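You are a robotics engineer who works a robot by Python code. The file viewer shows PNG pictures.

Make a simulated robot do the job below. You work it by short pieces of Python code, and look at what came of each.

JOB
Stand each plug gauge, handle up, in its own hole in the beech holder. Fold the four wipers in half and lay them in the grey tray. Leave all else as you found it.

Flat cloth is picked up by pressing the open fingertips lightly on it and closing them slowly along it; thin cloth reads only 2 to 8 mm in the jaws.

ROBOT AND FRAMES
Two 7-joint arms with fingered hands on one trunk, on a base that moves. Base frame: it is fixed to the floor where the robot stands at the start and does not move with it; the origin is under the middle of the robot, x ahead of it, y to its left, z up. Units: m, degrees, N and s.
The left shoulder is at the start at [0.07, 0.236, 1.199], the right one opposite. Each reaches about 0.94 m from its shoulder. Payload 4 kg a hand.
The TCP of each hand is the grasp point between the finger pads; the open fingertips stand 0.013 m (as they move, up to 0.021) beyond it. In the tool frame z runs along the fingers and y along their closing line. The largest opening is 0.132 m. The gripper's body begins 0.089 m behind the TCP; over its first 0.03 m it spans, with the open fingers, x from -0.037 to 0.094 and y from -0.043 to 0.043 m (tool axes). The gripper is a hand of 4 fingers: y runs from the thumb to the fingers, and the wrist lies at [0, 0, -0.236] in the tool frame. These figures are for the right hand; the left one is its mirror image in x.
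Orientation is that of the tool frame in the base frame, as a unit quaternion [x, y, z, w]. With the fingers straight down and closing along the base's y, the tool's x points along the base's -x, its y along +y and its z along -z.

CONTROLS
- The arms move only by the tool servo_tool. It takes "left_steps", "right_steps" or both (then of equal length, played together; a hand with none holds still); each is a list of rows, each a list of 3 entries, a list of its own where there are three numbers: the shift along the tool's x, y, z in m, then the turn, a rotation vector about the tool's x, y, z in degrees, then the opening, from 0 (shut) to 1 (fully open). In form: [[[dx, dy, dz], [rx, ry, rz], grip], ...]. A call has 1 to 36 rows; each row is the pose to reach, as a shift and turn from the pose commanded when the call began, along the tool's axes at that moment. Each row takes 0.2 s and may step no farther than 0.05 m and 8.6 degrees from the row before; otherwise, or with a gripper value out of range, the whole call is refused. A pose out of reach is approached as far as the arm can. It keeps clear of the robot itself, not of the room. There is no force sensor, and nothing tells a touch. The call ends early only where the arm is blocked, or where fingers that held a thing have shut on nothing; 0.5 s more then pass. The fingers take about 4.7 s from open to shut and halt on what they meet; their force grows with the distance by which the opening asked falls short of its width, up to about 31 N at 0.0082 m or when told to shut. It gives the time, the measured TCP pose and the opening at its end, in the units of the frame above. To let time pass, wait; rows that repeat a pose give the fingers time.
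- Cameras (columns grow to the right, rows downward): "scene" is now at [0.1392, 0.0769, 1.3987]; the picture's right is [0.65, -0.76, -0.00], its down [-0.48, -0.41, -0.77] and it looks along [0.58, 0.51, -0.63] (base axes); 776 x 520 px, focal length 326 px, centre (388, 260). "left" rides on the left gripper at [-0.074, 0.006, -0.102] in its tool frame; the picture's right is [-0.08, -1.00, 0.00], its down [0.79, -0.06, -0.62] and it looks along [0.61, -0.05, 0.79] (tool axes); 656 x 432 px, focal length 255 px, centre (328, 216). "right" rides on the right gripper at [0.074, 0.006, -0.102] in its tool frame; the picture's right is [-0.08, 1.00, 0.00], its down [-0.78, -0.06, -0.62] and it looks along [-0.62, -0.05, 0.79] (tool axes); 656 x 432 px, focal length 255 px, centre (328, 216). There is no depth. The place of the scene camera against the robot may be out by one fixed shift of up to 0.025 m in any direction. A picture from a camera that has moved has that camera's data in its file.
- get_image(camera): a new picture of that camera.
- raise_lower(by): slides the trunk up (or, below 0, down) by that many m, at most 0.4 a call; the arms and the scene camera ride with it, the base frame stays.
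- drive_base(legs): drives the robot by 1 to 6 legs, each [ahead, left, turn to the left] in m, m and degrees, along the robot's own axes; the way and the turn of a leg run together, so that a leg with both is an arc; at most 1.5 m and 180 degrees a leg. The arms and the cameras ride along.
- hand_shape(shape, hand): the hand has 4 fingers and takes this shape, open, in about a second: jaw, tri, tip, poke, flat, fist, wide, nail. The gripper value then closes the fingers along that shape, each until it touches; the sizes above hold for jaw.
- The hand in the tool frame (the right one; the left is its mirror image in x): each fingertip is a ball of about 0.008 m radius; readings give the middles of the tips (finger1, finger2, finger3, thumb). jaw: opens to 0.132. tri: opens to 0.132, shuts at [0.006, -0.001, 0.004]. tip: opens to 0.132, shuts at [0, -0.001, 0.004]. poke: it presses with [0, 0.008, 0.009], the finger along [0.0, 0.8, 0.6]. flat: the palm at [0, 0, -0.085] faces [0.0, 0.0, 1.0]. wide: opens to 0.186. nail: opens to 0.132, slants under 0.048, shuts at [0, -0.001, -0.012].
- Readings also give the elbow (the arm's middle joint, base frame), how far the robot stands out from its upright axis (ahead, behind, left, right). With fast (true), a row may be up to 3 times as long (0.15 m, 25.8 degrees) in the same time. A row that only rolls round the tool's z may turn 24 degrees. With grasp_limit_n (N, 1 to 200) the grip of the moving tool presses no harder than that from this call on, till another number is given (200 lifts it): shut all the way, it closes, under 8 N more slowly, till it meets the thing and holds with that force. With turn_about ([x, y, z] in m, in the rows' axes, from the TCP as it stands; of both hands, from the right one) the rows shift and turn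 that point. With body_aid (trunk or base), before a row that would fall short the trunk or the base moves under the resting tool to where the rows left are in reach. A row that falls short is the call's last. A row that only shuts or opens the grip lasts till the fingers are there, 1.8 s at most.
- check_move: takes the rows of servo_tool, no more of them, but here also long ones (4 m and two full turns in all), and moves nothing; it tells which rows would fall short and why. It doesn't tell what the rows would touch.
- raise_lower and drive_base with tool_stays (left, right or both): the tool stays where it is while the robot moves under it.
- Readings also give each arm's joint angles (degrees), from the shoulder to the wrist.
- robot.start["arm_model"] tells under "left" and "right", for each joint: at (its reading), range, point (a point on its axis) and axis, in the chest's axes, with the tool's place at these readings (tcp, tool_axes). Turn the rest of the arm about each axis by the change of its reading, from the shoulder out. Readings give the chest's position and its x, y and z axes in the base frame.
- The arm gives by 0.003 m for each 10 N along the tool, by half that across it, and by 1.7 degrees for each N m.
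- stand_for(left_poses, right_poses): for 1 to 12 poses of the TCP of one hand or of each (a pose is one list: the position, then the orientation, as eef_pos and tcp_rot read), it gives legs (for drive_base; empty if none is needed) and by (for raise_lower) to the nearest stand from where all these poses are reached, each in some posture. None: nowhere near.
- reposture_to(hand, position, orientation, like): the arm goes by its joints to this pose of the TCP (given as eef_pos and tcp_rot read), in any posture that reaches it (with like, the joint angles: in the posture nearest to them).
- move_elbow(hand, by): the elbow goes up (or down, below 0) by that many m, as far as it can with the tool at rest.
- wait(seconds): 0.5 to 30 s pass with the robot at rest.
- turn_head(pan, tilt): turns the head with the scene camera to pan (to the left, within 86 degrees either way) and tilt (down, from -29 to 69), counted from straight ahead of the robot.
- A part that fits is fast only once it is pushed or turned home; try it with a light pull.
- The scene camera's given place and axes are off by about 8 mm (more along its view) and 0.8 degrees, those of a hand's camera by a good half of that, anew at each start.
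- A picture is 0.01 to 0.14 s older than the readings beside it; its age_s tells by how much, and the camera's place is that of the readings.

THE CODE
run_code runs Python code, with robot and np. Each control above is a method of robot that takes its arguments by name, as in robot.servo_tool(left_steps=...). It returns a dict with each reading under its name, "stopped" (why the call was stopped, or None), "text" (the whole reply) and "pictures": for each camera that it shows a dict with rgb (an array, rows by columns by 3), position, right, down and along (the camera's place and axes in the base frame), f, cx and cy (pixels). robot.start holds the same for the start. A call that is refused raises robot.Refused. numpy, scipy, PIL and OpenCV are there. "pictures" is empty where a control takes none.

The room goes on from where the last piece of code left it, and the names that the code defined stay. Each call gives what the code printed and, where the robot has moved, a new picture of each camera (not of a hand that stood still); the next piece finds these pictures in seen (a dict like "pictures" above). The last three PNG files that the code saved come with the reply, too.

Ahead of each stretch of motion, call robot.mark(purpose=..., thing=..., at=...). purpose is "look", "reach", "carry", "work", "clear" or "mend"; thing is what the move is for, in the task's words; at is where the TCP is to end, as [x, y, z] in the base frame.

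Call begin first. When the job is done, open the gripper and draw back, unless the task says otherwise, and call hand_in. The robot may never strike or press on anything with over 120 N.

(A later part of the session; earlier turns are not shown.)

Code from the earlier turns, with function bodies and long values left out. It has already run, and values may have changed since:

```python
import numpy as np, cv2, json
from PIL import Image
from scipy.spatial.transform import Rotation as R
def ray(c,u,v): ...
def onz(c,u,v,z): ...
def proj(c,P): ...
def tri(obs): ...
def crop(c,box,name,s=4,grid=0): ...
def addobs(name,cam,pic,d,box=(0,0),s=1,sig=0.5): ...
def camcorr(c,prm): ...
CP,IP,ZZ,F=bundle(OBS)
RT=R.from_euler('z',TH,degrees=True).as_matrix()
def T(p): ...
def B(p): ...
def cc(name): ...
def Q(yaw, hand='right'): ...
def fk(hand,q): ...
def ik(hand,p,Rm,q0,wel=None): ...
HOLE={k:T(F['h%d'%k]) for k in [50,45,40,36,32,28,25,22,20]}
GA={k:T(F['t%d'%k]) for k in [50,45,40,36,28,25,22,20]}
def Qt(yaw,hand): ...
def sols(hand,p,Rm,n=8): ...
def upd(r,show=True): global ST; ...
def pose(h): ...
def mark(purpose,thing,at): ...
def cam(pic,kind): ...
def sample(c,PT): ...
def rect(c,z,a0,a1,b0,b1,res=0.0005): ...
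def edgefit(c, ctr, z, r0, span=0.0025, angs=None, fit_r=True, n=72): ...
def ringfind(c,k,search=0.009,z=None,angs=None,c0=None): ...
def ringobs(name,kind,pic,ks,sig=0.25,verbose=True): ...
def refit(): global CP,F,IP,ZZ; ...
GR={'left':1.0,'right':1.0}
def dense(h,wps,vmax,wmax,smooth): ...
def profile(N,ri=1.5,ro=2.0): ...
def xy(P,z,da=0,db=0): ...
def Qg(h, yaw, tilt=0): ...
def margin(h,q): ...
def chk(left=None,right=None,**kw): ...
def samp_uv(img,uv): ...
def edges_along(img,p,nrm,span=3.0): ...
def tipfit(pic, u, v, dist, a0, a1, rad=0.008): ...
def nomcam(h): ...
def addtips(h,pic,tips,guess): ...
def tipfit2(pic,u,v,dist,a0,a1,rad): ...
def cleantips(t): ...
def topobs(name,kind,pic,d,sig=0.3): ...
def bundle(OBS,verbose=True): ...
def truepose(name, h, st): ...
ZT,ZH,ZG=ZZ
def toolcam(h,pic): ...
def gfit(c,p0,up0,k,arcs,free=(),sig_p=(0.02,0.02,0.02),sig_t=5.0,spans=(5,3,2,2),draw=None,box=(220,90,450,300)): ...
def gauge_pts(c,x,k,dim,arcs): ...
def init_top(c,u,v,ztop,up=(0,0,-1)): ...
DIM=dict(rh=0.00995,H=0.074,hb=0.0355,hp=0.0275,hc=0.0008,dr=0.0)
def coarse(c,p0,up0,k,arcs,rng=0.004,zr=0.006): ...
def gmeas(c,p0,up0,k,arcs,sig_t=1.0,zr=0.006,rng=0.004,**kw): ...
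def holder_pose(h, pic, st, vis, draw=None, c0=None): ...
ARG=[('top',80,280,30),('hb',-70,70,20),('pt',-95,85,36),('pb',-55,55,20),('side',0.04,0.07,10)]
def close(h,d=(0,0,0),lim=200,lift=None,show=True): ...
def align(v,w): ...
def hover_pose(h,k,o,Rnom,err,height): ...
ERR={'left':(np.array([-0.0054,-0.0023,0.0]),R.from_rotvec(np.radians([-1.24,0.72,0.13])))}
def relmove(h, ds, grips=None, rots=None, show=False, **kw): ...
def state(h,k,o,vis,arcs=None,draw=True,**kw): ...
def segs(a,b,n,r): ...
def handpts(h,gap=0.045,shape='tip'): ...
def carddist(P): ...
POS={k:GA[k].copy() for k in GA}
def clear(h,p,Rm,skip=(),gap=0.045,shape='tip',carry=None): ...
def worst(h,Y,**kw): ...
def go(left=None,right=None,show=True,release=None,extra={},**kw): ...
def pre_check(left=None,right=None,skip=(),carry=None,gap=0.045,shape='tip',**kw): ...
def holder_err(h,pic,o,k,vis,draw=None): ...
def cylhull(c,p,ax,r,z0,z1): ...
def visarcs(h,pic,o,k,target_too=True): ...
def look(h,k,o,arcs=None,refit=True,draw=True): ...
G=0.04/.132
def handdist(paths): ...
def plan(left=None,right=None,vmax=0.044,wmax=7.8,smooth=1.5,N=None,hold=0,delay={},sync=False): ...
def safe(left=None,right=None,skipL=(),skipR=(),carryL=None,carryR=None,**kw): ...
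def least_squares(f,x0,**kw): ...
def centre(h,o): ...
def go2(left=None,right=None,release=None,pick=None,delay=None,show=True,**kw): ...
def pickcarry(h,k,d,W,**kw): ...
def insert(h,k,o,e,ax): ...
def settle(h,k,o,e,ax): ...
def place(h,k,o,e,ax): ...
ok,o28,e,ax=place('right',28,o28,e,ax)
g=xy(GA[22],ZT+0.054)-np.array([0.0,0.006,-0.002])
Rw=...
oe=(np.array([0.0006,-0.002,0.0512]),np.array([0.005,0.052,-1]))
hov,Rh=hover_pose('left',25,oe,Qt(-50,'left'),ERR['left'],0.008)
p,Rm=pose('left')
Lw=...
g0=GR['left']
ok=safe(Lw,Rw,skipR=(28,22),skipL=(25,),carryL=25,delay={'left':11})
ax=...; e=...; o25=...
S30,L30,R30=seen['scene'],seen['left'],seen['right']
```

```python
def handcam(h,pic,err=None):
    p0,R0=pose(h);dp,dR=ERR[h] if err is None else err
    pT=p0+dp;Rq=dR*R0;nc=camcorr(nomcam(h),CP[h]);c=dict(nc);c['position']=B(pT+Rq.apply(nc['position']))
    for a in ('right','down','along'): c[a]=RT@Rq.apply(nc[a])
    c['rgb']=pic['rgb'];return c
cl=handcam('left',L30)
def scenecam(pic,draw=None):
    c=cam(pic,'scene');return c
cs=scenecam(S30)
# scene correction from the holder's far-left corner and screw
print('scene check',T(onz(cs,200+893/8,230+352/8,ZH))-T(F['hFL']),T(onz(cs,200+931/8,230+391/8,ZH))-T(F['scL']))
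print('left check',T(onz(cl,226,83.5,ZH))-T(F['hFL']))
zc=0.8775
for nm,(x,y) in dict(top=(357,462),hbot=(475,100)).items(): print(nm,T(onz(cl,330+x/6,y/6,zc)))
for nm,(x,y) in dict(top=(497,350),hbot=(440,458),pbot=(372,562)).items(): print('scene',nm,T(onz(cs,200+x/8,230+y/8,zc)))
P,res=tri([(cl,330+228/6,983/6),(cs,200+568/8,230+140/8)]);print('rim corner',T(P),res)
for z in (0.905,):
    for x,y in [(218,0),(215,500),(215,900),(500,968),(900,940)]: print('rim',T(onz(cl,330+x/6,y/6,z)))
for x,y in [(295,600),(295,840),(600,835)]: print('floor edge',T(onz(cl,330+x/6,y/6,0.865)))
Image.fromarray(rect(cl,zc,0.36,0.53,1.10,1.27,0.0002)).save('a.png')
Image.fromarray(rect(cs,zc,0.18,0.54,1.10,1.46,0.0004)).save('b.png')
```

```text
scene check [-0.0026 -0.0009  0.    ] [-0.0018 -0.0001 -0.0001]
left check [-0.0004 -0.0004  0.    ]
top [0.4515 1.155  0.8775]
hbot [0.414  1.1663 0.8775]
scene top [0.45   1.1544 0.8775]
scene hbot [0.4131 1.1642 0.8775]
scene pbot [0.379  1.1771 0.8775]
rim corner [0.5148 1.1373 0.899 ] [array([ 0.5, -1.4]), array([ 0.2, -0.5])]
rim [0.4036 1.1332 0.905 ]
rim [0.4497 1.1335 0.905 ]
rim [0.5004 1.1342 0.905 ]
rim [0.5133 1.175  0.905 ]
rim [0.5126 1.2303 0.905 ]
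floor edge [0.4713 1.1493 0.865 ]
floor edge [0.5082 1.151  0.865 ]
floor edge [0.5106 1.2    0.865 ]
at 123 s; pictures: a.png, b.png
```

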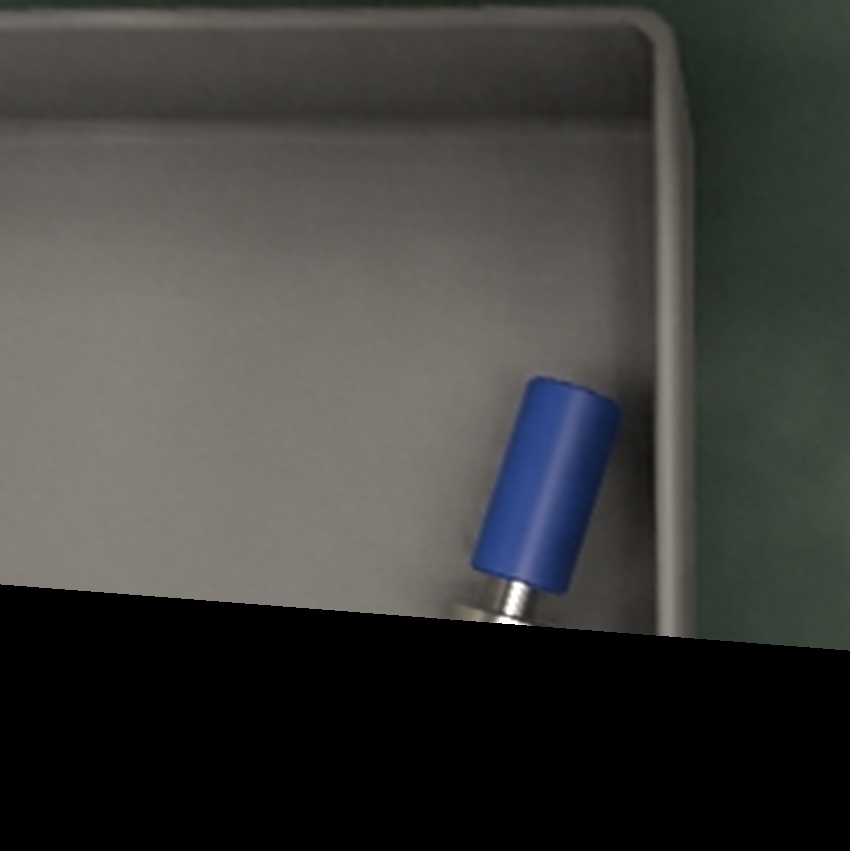

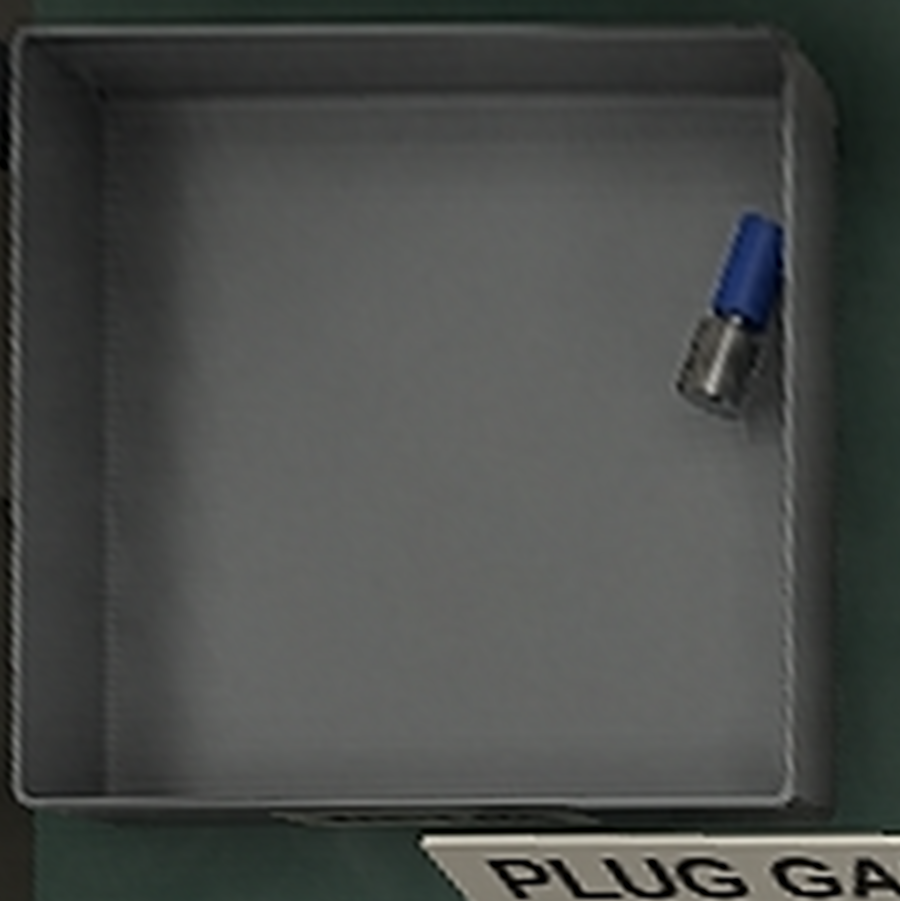

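```python
C25=np.array([0.4156,1.1658,0.8775])
Re=Qg('left',-102,20)
ERRe=np.array([-0.002,-0.001,0.0])
ge=C25-Re.apply([0,0,0.004])-ERRe
pre=ge-Re.apply([0,0,0.05])
W=[([0.45,1.17,0.985],Qg('left',-60,12),0.45),(pre,Re,0.092/.132)]
if safe(W):
    mark('mend','plug gauge 25',pre)
    r=go(W);print(r['left_fingertips'])
    L31=robot.get_image(camera='left')['pictures']['left']
    cl=handcam('left',L31,(np.zeros(3),R.from_rotvec(np.radians([-1.1,0.9,0.3]))))
    im=rect(cl,0.8775,0.36,0.48,1.11,1.23,0.000125)
    for P in ([0.4515,1.155],[0.414,1.1663],[0.3797,1.1766]): cv2.circle(im,(int((1.23-P[1])/0.000125),int((0.48-P[0])/0.000125)),4,(255,255,0),-1)
    Image.fromarray(im).save('a.png')
```

```text
rows 15 every row is in reach {'left': {}} hands 167.0
t 127.5 stopped None base [-0.0579  0.8304] 0.59 chest z 1.4388
  left [0.4227 1.1852 0.9276] yaw,tilts [-101.     4.1  -19.6] gap 0.0899 elbow [0.21  1.35  1.388] [79.4, 57.9, -114.5, 84.3, -51.0, 16.8, -74.8]
  right [0.5072 0.7239 0.9934] yaw,tilts [ 6.  -0.3  0.2] gap 0.0414 elbow [0.35  0.504 1.409] [86.7, 21.1, -109.3, 82.0, -68.8, -0.7, 56.0]
[[-0.0225, 0.103, -0.0122], [-0.0004, 0.0539, 0.0049], [0.0236, 0.1018, -0.0115], [0.0001, -0.0537, 0.0038]]
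at 128 s; pictures: scene, left, a.png
```

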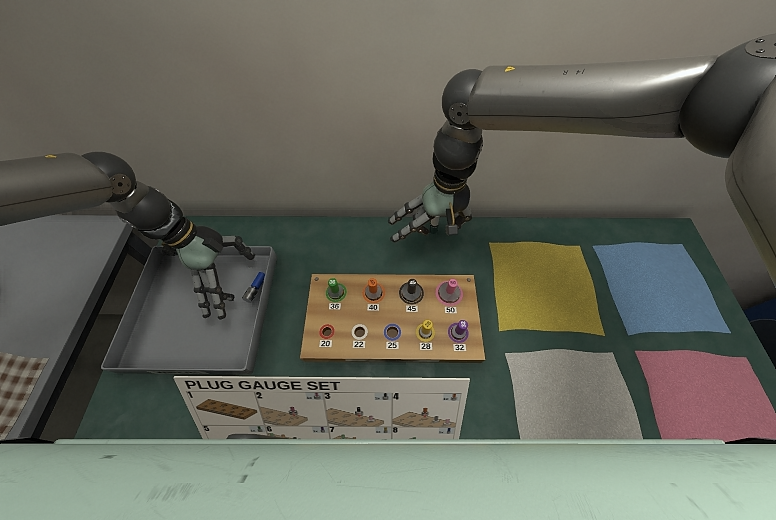

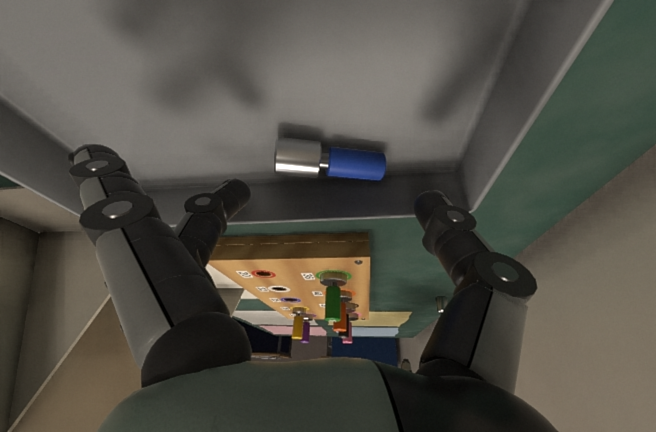

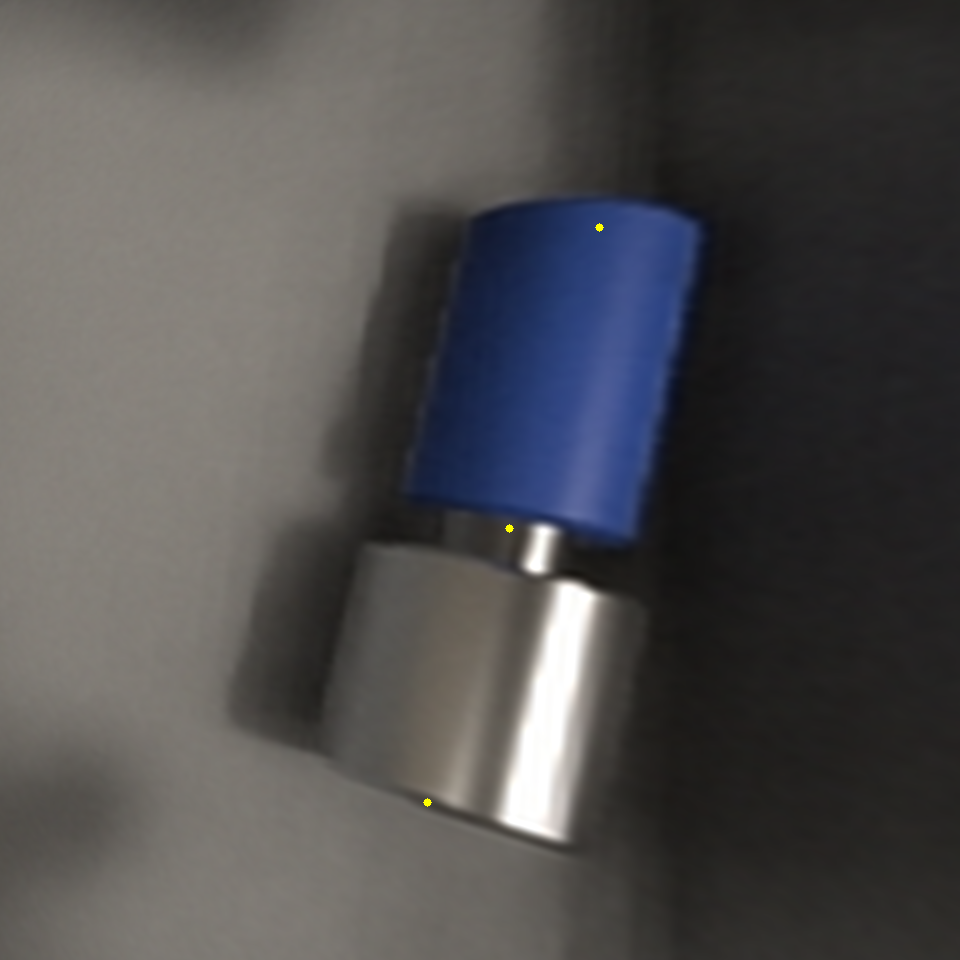

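```python
def gfit(c,p0,up0,k,arcs,free=(),sig_p=(0.02,0.02,0.02),sig_t=5.0,spans=(5,3,2,2),draw=None,box=(220,90,450,300)):
    up0=np.array(up0,float);up0/=np.linalg.norm(up0);t1=np.cross(up0,[0,1,0] if abs(up0[1])<0.7 else [1,0,0]);t1/=np.linalg.norm(t1);t2=np.cross(up0,t1)
    def unpack(y): return np.r_[np.array(p0)+y[:3],up0+y[3]*t1+y[4]*t2],DIM
    y=np.zeros(5)
    for sp in spans:
        x,d=unpack(y);uv,n,lab=gauge_pts(c,x,k,d,arcs)
        e,ok,g=edges_along(c['rgb'],uv,n,sp);w=ok*np.clip(g/6,0,1)
        def f(y):
            x,d=unpack(y);uv2,n2,_=gauge_pts(c,x,k,d,arcs)
            return np.r_[((uv2-e)*n2).sum(1)*w/0.4,y[:3]/np.array(sig_p)*3,y[3:5]/np.radians(sig_t)*3]
        s=least_squares(f,y,loss='soft_l1',f_scale=1.0,x_scale=0.001);y=s.x
    x,d=unpack(y);uv,n,lab=gauge_pts(c,x,k,d,arcs);res=((uv-e)*n).sum(1)
    info={l:round(float(np.median(res[np.array(lab)==l])),2) for l in dict.fromkeys(lab)}
    if draw:
        S=5;img=cv2.resize(c['rgb'][box[1]:box[3],box[0]:box[2]],None,fx=S,fy=S,interpolation=cv2.INTER_CUBIC)
        img=np.clip(img*1.25,0,255).astype(np.uint8)
        for q in uv: cv2.circle(img,(int((q[0]-box[0])*S),int((q[1]-box[1])*S)),1,(0,255,255),-1)
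        Image.fromarray(img).save(draw)
    return x[:3],x[3:]/np.linalg.norm(x[3:]),d,info,float(np.median(np.abs(res)))
ARL=[('top',-75,75,12),('hb',-75,75,12),('pt',-75,75,12),('pb',-75,75,12),('side',0.038,0.072,14),('pside',0.003,0.025,8)]
p,Rm=pose('left');Rq=R.from_rotvec(np.radians([-1.1,0.9,0.3]))*Rm
u=np.array([0.957,-0.289,-0.03]);p0=Rq.inv().apply(np.array([0.3805,1.174,0.8775])-p)
o=gmeas(toolcam('left',L31),p0,Rq.inv().apply(u),25,ARL,sig_t=8,rng=0.005,draw='a.png')
print('bottom',p+Rq.apply(o[0]),'top',p+Rq.apply(o[0]+o[1]*0.075),Rq.apply(o[1]))
print('tool: bottom',o[0],'top',o[0]+o[1]*0.075)
```

```text
25 bottom [-4.07 38.53 47.54] axis [ 0.0926 -0.9885  0.1198] at grip [  0.56 -10.89  53.52] {'top': -0.01, 'hb': 0.12, 'pt': -0.74, 'pb': 0.61, 'side': -0.04, 'pside': 0.13} 0.25
bottom [0.3817 1.1797 0.8823] top [0.4524 1.1555 0.8755] [ 0.9421 -0.3229 -0.0906]
tool: bottom [-0.0041  0.0385  0.0475] top [ 0.0029 -0.0356  0.0565]
at 128 s; pictures: a.png
```

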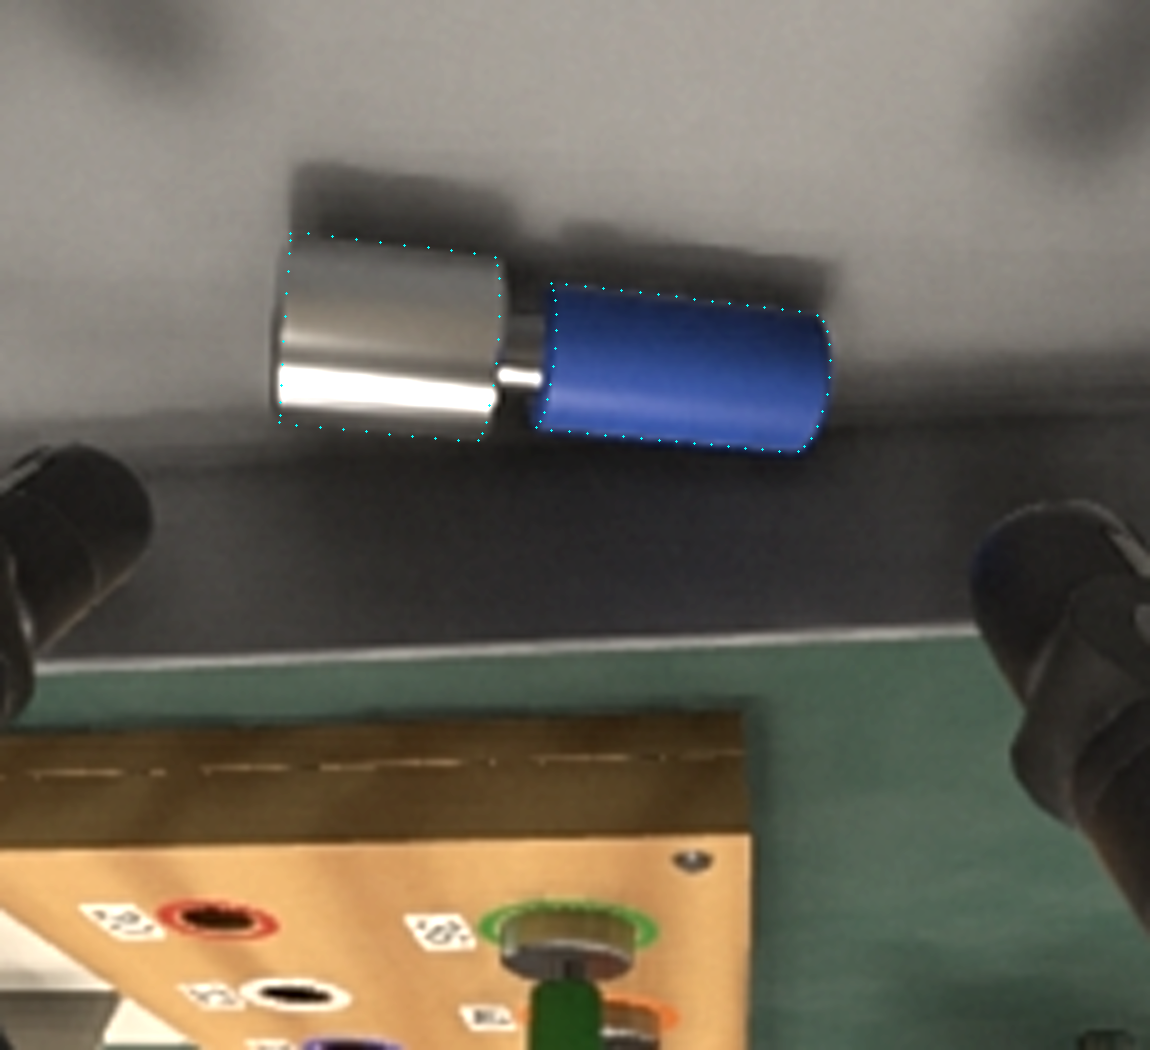

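```python
Re2=Qg('left',-104,20)*R.from_euler('x',-2,degrees=True)
print(Re2.apply([0,-1,0]))
C25=np.array([0.417,1.1676,0.8788])
ge=C25-(R.from_rotvec(np.radians([-1.1,0.9,0.3]))*Re2).apply([0.0006,0.0,0.0045])
mark('mend','plug gauge 25',ge)
r=go([(ge,Re2,0.088/.132,0.02)])
L32=robot.get_image(camera='left')['pictures']['left']
p,Rm=pose('left');Rq=R.from_rotvec(np.radians([-1.1,0.9,0.3]))*Rm
u=np.array([0.945,-0.315,-0.07]);p0=Rq.inv().apply(C25-u*0.0375-p)
o=gmeas(toolcam('left',L32),p0,Rq.inv().apply(u),25,ARL,sig_t=8,rng=0.005,draw='a.png')
print('tool: bottom',o[0],'top',o[0]+o[1]*0.075,r['left_fingertips'])
```

```text
[ 0.9668 -0.2534 -0.0328]
t 128.6 stopped None base [-0.0579  0.8304] 0.59 chest z 1.4388
  left [0.4174 1.169  0.8827] yaw,tilts [-103.4    6.8  -19.3] gap 0.0882 elbow [0.233 1.326 1.362] [74.4, 51.7, -115.5, 77.8, -48.3, 18.1, -77.2]
  right [0.5071 0.724  0.9935] yaw,tilts [ 6.  -0.3  0.2] gap 0.0414 elbow [0.35  0.504 1.41 ] [86.7, 21.1, -109.3, 82.0, -68.8, -0.7, 56.0]
25 bottom [-2.25 36.56  2.24] axis [ 0.0528 -0.9965  0.0653] at grip [  0.39 -13.26   5.51] {'top': 0.05, 'hb': 0.59, 'pt': -0.44, 'pb': 0.38, 'side': 0.05, 'pside': -0.0} 0.32
tool: bottom [-0.0022  0.0366  0.0022] top [ 0.0017 -0.0382  0.0071] [[-0.0225, 0.103, -0.0122], [0.0007, 0.0521, 0.0051], [0.0233, 0.1025, -0.0132], [0.0001, -0.0537, 0.0038]]
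at 129 s; pictures: scene, left, a.png
```

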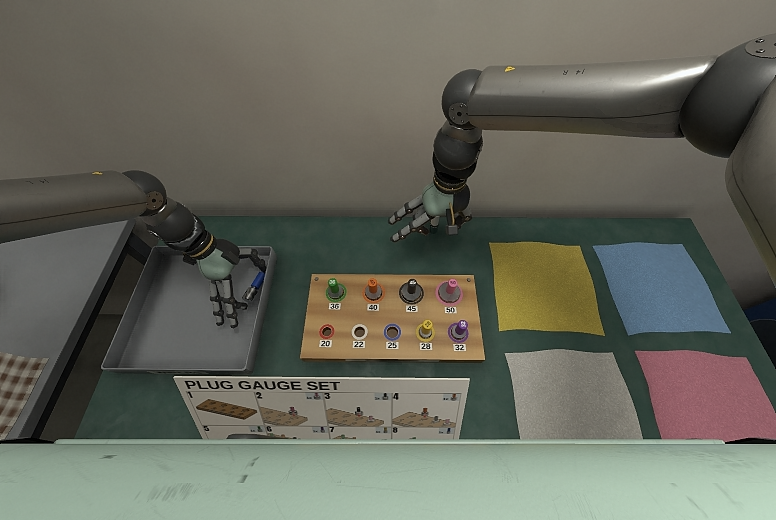

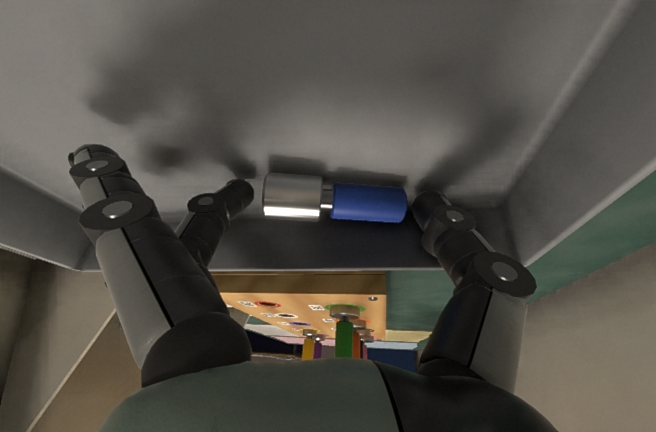

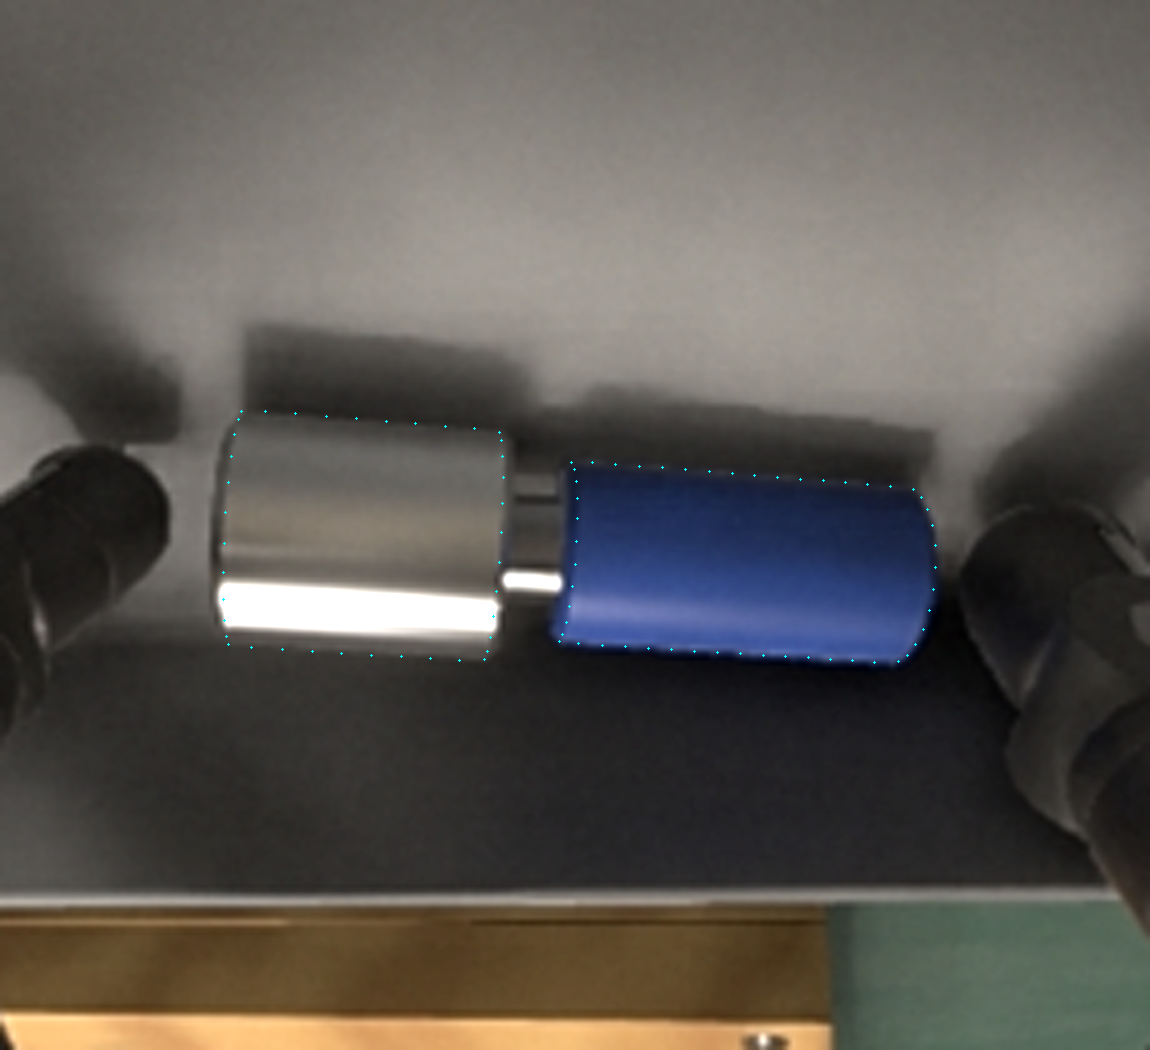

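```python
stand=T(ST['chest position'])
for ang,(a,b) in [(90,(0.35,1.29)),(105,(0.35,1.29)),(120,(0.36,1.29))]:
    Rq=Qg('left',ang,-45)
    q,e,el=ik('left',np.array([a,b,0.88])-stand,Rq.as_matrix(),np.array([74,50,-115,78,-48,18,100.]));print(ang,q.round(0),e.round(1),(el+stand).round(2))
for yaw in (-90,-75,-60):
    Rq=Qg('left',yaw,45);p=xy(HOLE[25],0.926)
    q,e,el=ik('left',p-stand,Rq.as_matrix(),np.array([66,20,-104,93,-59,-27,0.]));print(yaw,q.round(0),e.round(1),(el+stand).round(2),worst('left',[np.r_[p,Rq.as_quat()]]))
```

```text
90 [  52.   60. -100.   48.  -50.   57.   82.] 0.0 [0.17 1.35 1.31]
105 [ 30.  69. -70.  62. -44.  45.  96.] 0.0 [0.1  1.38 1.31]
120 [  0.  68. -33.  71. -41.  33. 106.] 0.0 [0.04 1.38 1.3 ]
-90 [ 30.  44. -71. 109. -41. -11. -57.] 0.0 [0.16 1.29 1.21] {'card': 28, 40: 21}
-75 [ 15.  44. -59. 114. -34. -23. -56.] 0.0 [0.1  1.29 1.19] {'card': 19, 40: 25}
-60 [  5.  43. -57. 119. -19. -34. -57.] 0.0 [0.06 1.28 1.17] {'card': 11, 40: 36, 28: 40}
at 129 s; pictures: none, as the robot has not moved
```

```python
z=[0,0,0];d=[-0.0003,-0.0003,0]
p,Rm=pose('left')
rows=[[d,z,0.082/.132],[d,z,0.077/.132],[d,z,0.055/.132],[d,z,0.055/.132],[d,z,0.055/.132]]+[[(Rm.inv().apply([0,s*0.5,s])+d).tolist(),z,0.055/.132] for s in (0.002,0.007,0.014)]
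mark('mend','plug gauge 25',p+[0,0.007,0.014])
r=robot.servo_tool(left_steps=rows,grasp_limit_n=8);GR['left']=0.055/.132;upd(r);print(r['left_fingertips'])
L33=robot.get_image(camera='left')['pictures']['left']
o=gmeas(toolcam('left',L33),o[0],o[1],25,ARL,sig_t=8,rng=0.005,draw='a.png')
print('tool: bottom',o[0],'top',o[0]+o[1]*0.075)
```

```text
t 131.5 stopped None base [-0.0579  0.8304] 0.59 chest z 1.4388
  left [0.4179 1.1764 0.8966] yaw,tilts [-103.4    6.6  -19.3] gap 0.0704 elbow [0.228 1.333 1.37 ] [76.0, 53.4, -115.3, 79.3, -49.8, 18.2, -77.6]
  right [0.5072 0.724  0.9935] yaw,tilts [ 6.  -0.3  0.2] gap 0.0414 elbow [0.35  0.504 1.41 ] [86.7, 21.1, -109.3, 82.0, -68.8, -0.7, 56.0]
[[-0.0234, 0.0871, 0.0003], [-0.0004, 0.0424, 0.0054], [0.0227, 0.0872, 0.0002], [0.0001, -0.0468, 0.0022]]
25 bottom [-1.4  35.27  3.79] axis [ 0.0486 -0.9973  0.0542] at grip [  1.02 -14.59   6.5 ] {'top': 0.15, 'hb': -0.11, 'pt': -1.1, 'pb': 0.7, 'side': 0.01, 'pside': -0.09} 0.27
tool: bottom [-0.0014  0.0353  0.0038] top [ 0.0022 -0.0395  0.0079]
at 132 s; pictures: scene, left, a.png
```

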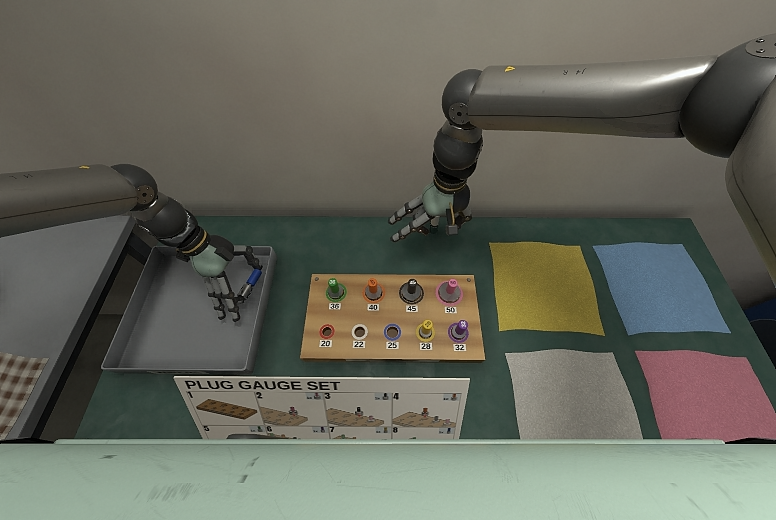

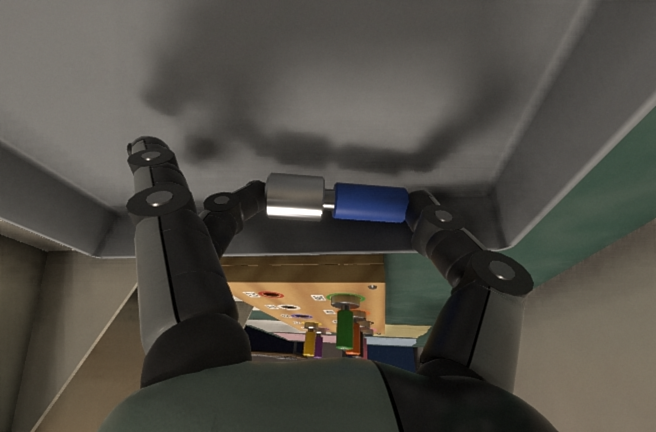

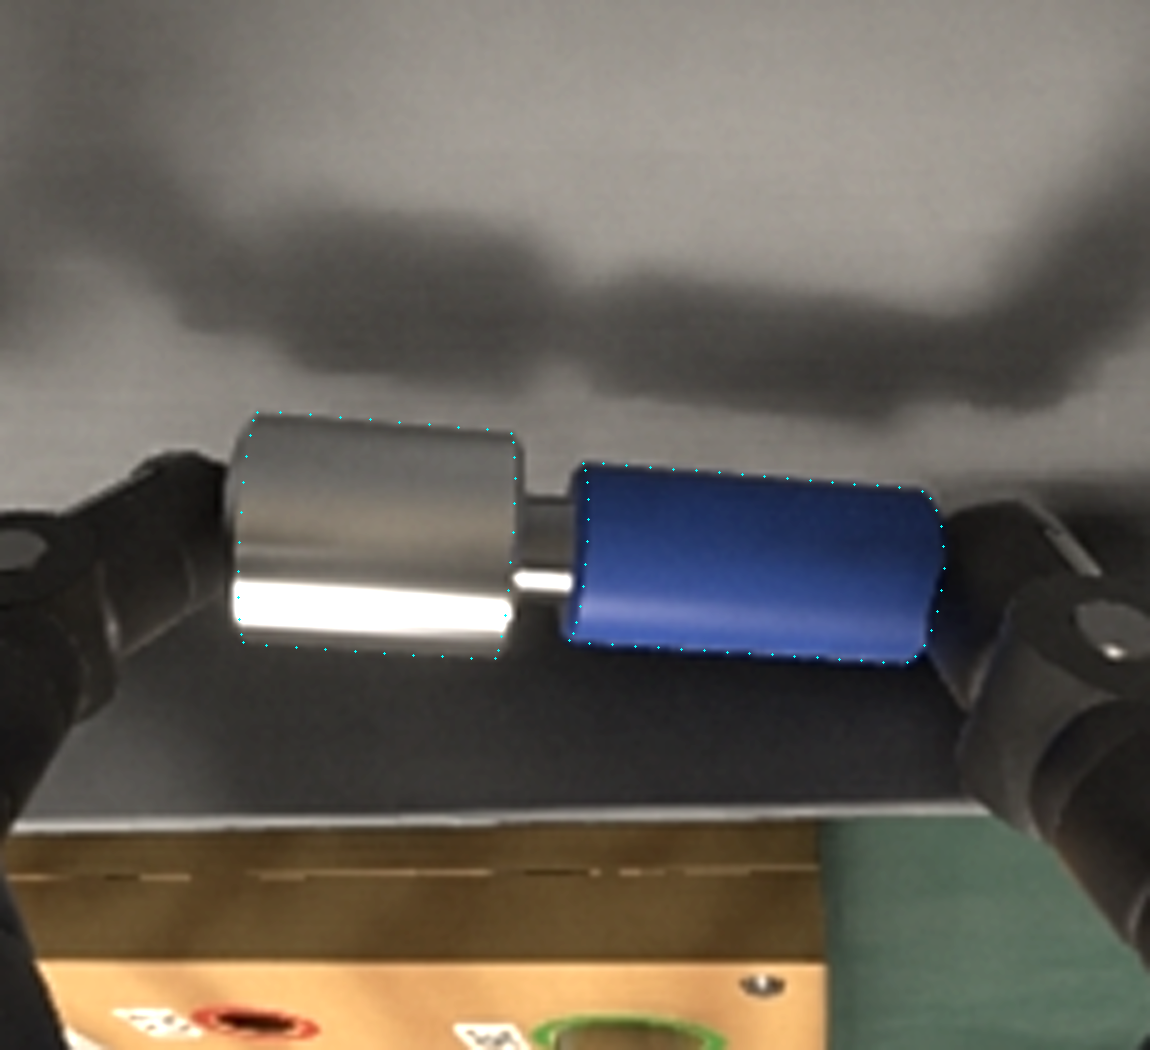

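```python
p,Rm=pose('left')
Rz=lambda a:R.from_euler('z',a,degrees=True)
end=np.array([0.355,1.275,0.8825])
W=[([0.39,1.245,0.905],Rz(45)*Re2,None),(end+[0,0,0.016],Rz(117)*Re2,None),(end,None,None,0.008)]
if safe(W):
    mark('mend','plug gauge 25',end)
    r=go(W,smooth=1.0)
    z=[0,0,0]
    r=robot.servo_tool(left_steps=[[z,z,0.076/.132],[z,z,0.082/.132],[z,z,0.09/.132]]);GR['left']=0.09/.132;upd(r)
    r=relmove('left',[[0,0,0.008],[0,0,0.022],[0,0,0.035]],show=True)
```

```text
rows 19 every row is in reach {'left': {}} hands 345.0
t 135.6 stopped None base [-0.0579  0.8304] 0.59 chest z 1.4398
  left [0.3555 1.2749 0.8839] yaw,tilts [ 12.8 -19.8   2.7] gap 0.0702 elbow [0.09  1.403 1.378] [58.5, 77.8, -107.8, 107.6, -24.1, -28.2, 26.3]
  right [0.5072 0.724  0.9934] yaw,tilts [ 6.  -0.3  0.2] gap 0.0414 elbow [0.35  0.504 1.41 ] [86.6, 21.0, -109.3, 81.7, -68.7, -0.6, 55.8]
t 137.7 stopped None base [-0.0579  0.8304] 0.59 chest z 1.4398
  left [0.3556 1.2747 0.8838] yaw,tilts [ 12.8 -19.8   2.7] gap 0.0893 elbow [0.09  1.403 1.378] [58.5, 77.8, -107.8, 107.5, -24.1, -28.1, 26.2]
  right [0.507  0.7239 0.9935] yaw,tilts [ 6.  -0.3  0.2] gap 0.0414 elbow [0.35  0.504 1.41 ] [86.6, 21.0, -109.3, 81.7, -68.7, -0.6, 55.8]
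t 138.7 stopped None base [-0.0579  0.8304] 0.59 chest z 1.4397
  left [0.3552 1.2746 0.9191] yaw,tilts [ 12.7 -19.8   2.6] gap 0.0898 elbow [0.073 1.408 1.394] [61.1, 81.7, -105.1, 112.5, -30.1, -28.6, 27.9]
  right [0.507  0.7237 0.9936] yaw,tilts [ 6.  -0.3  0.2] gap 0.0414 elbow [0.35  0.504 1.41 ] [86.6, 21.0, -109.3, 81.6, -68.7, -0.6, 55.8]
at 139 s; pictures: scene, left
```

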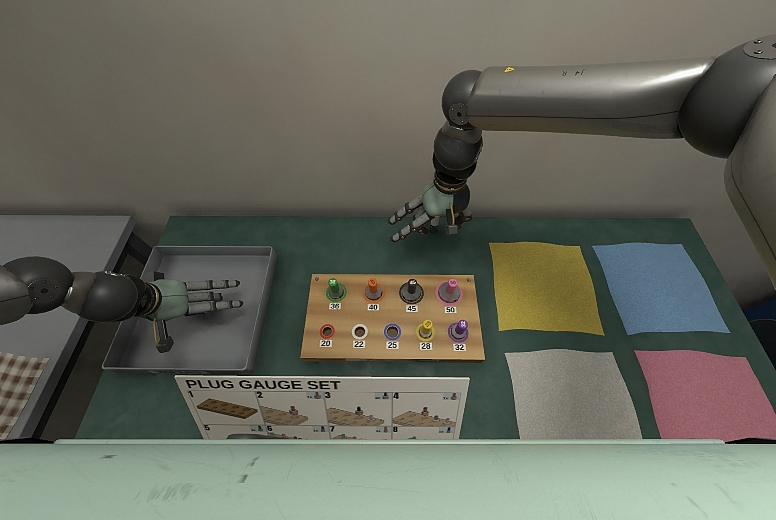

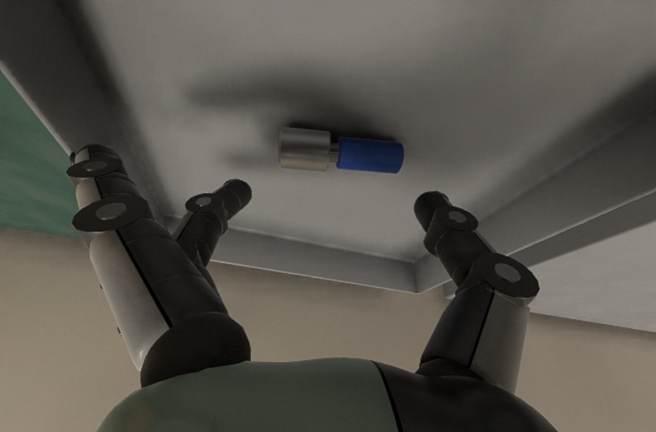

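```python
L34=robot.get_image(camera='left')['pictures']['left']
dRl=R.from_rotvec(np.radians([-1.0,1.0,0.3]))
p,Rm=pose('left');Rq=dRl*Rm
u=np.array([-0.17,0.98,-0.06]);p0=Rq.inv().apply(np.array([0.355,1.28,0.879])-u*0.0375-p)
o=gmeas(toolcam('left',L34),p0,Rq.inv().apply(u),25,ARL,sig_t=8,rng=0.008,draw='a.png')
gb=p+Rq.apply(o[0]);gu=Rq.apply(o[1]);print(gb,gb+gu*0.075,gu,np.degrees(np.arctan2(gu[1],gu[0])))
```

```text
25 bottom [-13.8   33.17  38.65] axis [ 0.0376 -0.9982  0.0473] at grip [-11.92 -16.74  41.02] {'top': 0.03, 'hb': 0.03, 'pt': -1.3, 'pb': 0.44, 'side': -0.05, 'pside': 0.01} 0.27
[0.362  1.2404 0.8796] [0.3498 1.3142 0.8738] [-0.163   0.9837 -0.0762] 99.4101748102427
at 139 s; pictures: a.png
```

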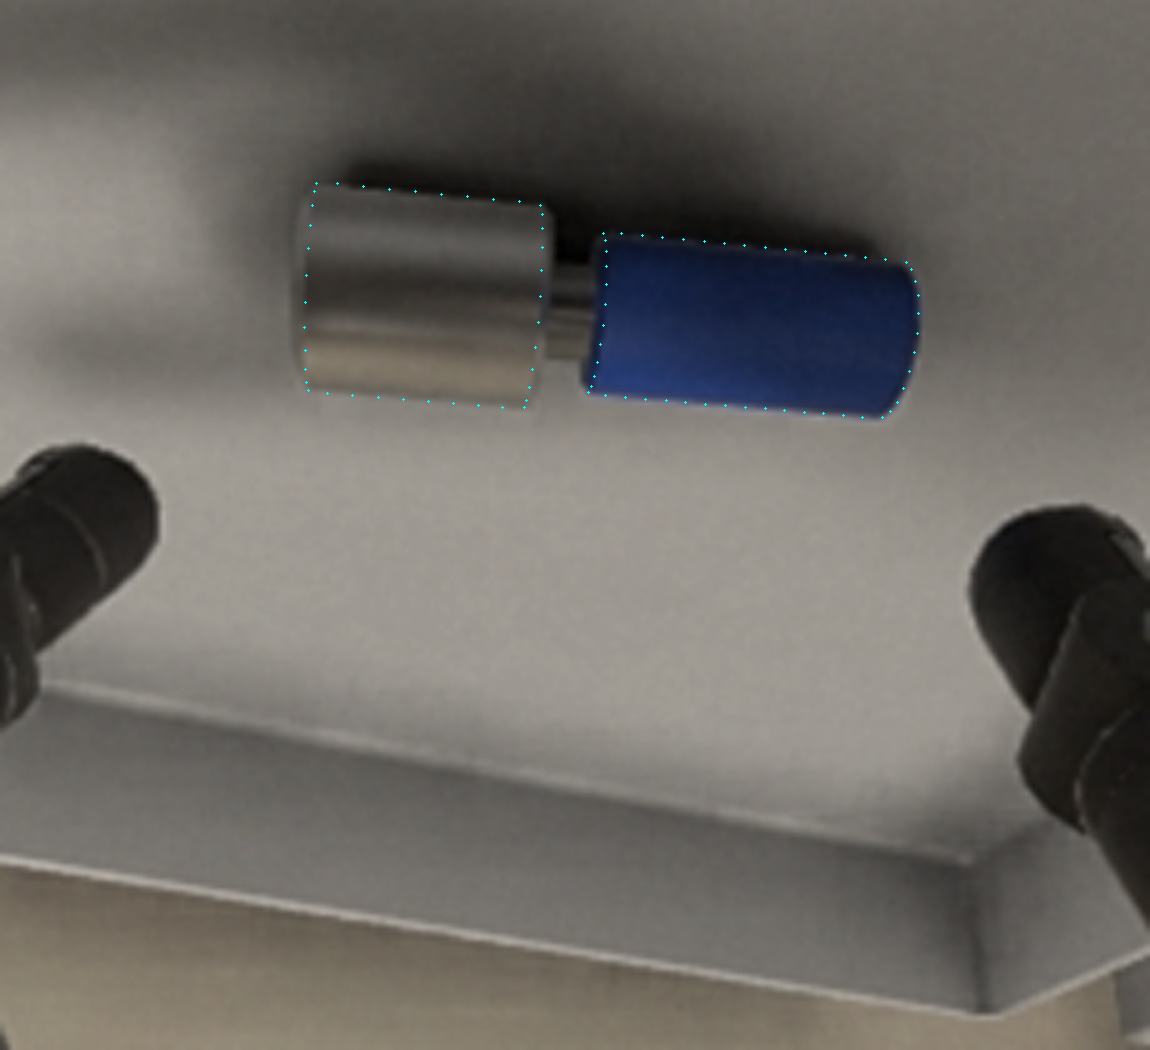

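```python
ang=np.degrees(np.arctan2(gu[1],gu[0]));uh=np.array([gu[0],gu[1],0]);uh/=np.linalg.norm(uh)
Rg=R.from_rotvec(-uh*np.radians(4))*Qg('left',ang,-47)
print(Rg.apply([0,1,0]),Rg.apply([0,0,-1]),Rg.apply([-1,0,0]))
Rgt=dRl.inv()*Rg
pin=gb+gu*0.05
gg=pin-Rg.apply([0.0006,0,0.003])
W=[([0.355,1.285,0.94],Qg('left',60,-15),0.45),(gg+[0,0.003,0.022],Rgt,0.036/.132)]
if safe(W):
    mark('mend','plug gauge 25',gg)
    r=go(W);print(r['left_fingertips'])
    L35=robot.get_image(camera='left')['pictures']['left']
    p,Rm=pose('left');Rq=dRl*Rm
    ARL2=[('top',-75,75,12),('hb',-75,75,12),('pt',-75,75,12),('pb',-75,75,12),('side',0.038,0.072,14),('pside',0.003,0.025,8)]
    o=gmeas(toolcam('left',L35),Rq.inv().apply(gb-p),Rq.inv().apply(gu),25,ARL2,sig_t=3,rng=0.006,draw='a.png')
    gb2=p+Rq.apply(o[0]);gu2=Rq.apply(o[1]);print(gb2,gb2+gu2*0.05,gu2,np.degrees(np.arctan2(gu2[1],gu2[0])))
```

```text
[0.9841 0.1631 0.0698] [-0.1665  0.7137  0.6803] [ 0.0612 -0.6812  0.7296]
rows 16 every row is in reach {'left': {}} hands 356.0
t 142.4 stopped None base [-0.0579  0.8304] 0.59 chest z 1.439
  left [0.3531 1.2951 0.9001] yaw,tilts [ 92.6 -10.4 -45.4] gap 0.0365 elbow [0.1   1.39  1.338] [41.7, 71.8, -86.3, 65.8, -35.7, 49.0, 95.8]
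  right [0.507  0.7239 0.9936] yaw,tilts [ 6.  -0.3  0.2] gap 0.0414 elbow [0.35  0.504 1.41 ] [86.6, 21.1, -109.3, 81.8, -68.7, -0.6, 55.8]
[[-0.0237, 0.102, -0.0117], [0.0001, 0.0257, 0.0055], [0.023, 0.1027, -0.0135], [0.0002, -0.027, 0.0031]]
25 bottom [-23.08   0.01  56.05] axis [ 0.7485 -0.0177 -0.6629] at grip [14.35 -0.88 22.9 ] {'top': -0.41, 'hb': 0.29, 'pt': -0.4, 'pb': 0.05, 'side': -0.03, 'pside': 0.13} 0.28
[0.3641 1.2394 0.8787] [0.3552 1.2884 0.874 ] [-0.1771  0.9796 -0.095 ] 100.24552474642012
at 142 s; pictures: scene, left, a.png
```

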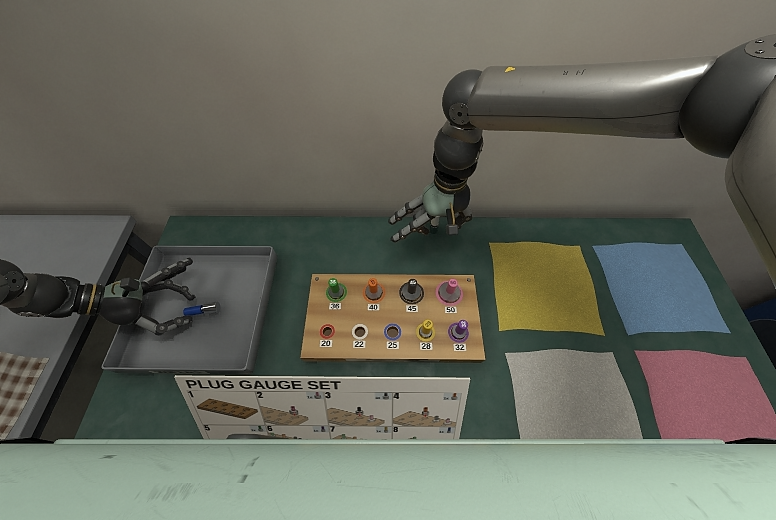

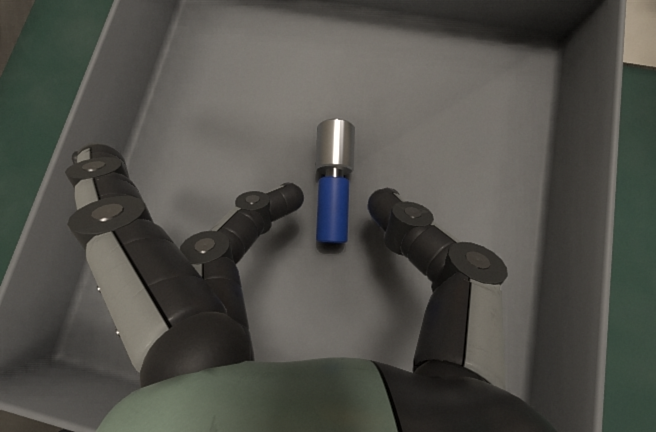

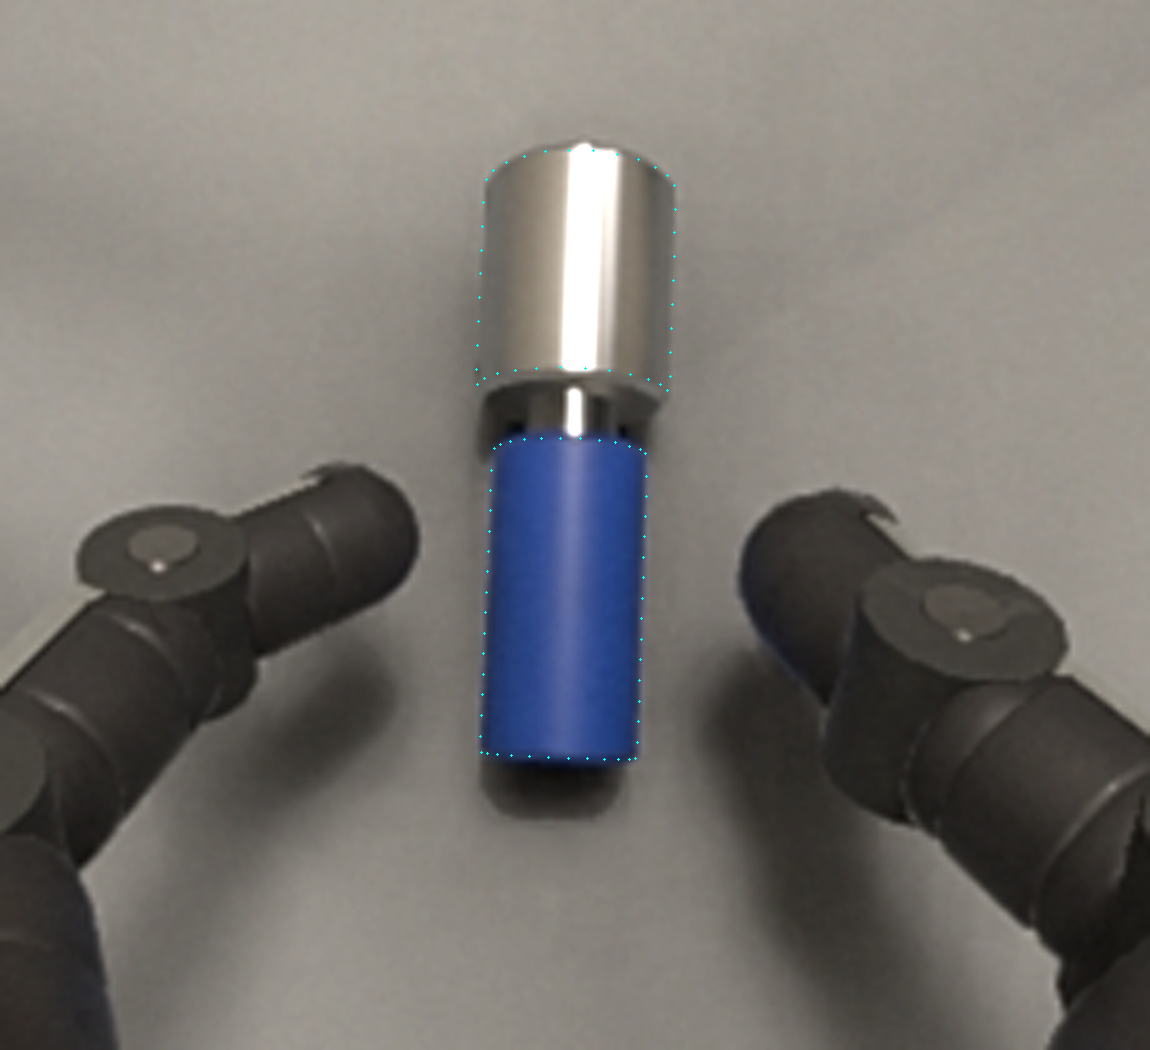

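```python
pin=gb2+gu2*0.052;pin[2]=0.8745
p,Rm=pose('left');Rq=dRl*Rm
gg=pin-Rq.apply([0.0006,-0.0005,0.003]);print(gg)
mark('mend','plug gauge 25',gg)
D=gg-p
r=relmove('left',[D*f for f in (0.3,0.62,0.88,1)],grips=[0.036/.132,0.034/.132,0.033/.132,0.033/.132],show=True)
L36=robot.get_image(camera='left')['pictures']['left']
p,Rm=pose('left');Rq=dRl*Rm
o=gmeas(toolcam('left',L36),Rq.inv().apply(gb2-p),Rq.inv().apply(gu2),25,ARL2,sig_t=3,rng=0.004,draw='a.png')
v=np.array([0.0006,-0.0005,0.003])-o[0];v-=o[1]*(v@o[1]);print('pinch centre - axis (table axes, mm)',Rq.apply(v)*1000,r['left_fingertips'])
```

```text
[0.3549 1.2922 0.877 ]
t 143.7 stopped None base [-0.0579  0.8304] 0.59 chest z 1.4394
  left [0.3551 1.2929 0.8794] yaw,tilts [ 92.7 -10.3 -45.5] gap 0.0334 elbow [0.112 1.38  1.321] [40.8, 68.1, -87.0, 60.6, -35.0, 50.4, 94.7]
  right [0.5067 0.7236 0.9937] yaw,tilts [ 6.  -0.5  0.2] gap 0.0414 elbow [0.351 0.505 1.409] [86.6, 21.0, -109.3, 81.6, -68.7, -0.6, 55.8]
25 bottom [-36.01   0.83  40.61] axis [ 0.7457 -0.0194 -0.666 ] at grip [ 1.28 -0.14  7.31] {'top': -0.04, 'hb': 0.59, 'pt': -0.43, 'pb': 0.09, 'side': 0.02, 'pside': 0.1} 0.22
pinch centre - axis (table axes, mm) [-0.6242  0.2262  3.6159] [[-0.0232, 0.1006, -0.0104], [0.0, 0.0242, 0.0045], [0.0227, 0.1009, -0.0108], [0.0002, -0.0258, 0.003]]
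at 144 s; pictures: scene, left, a.png
```

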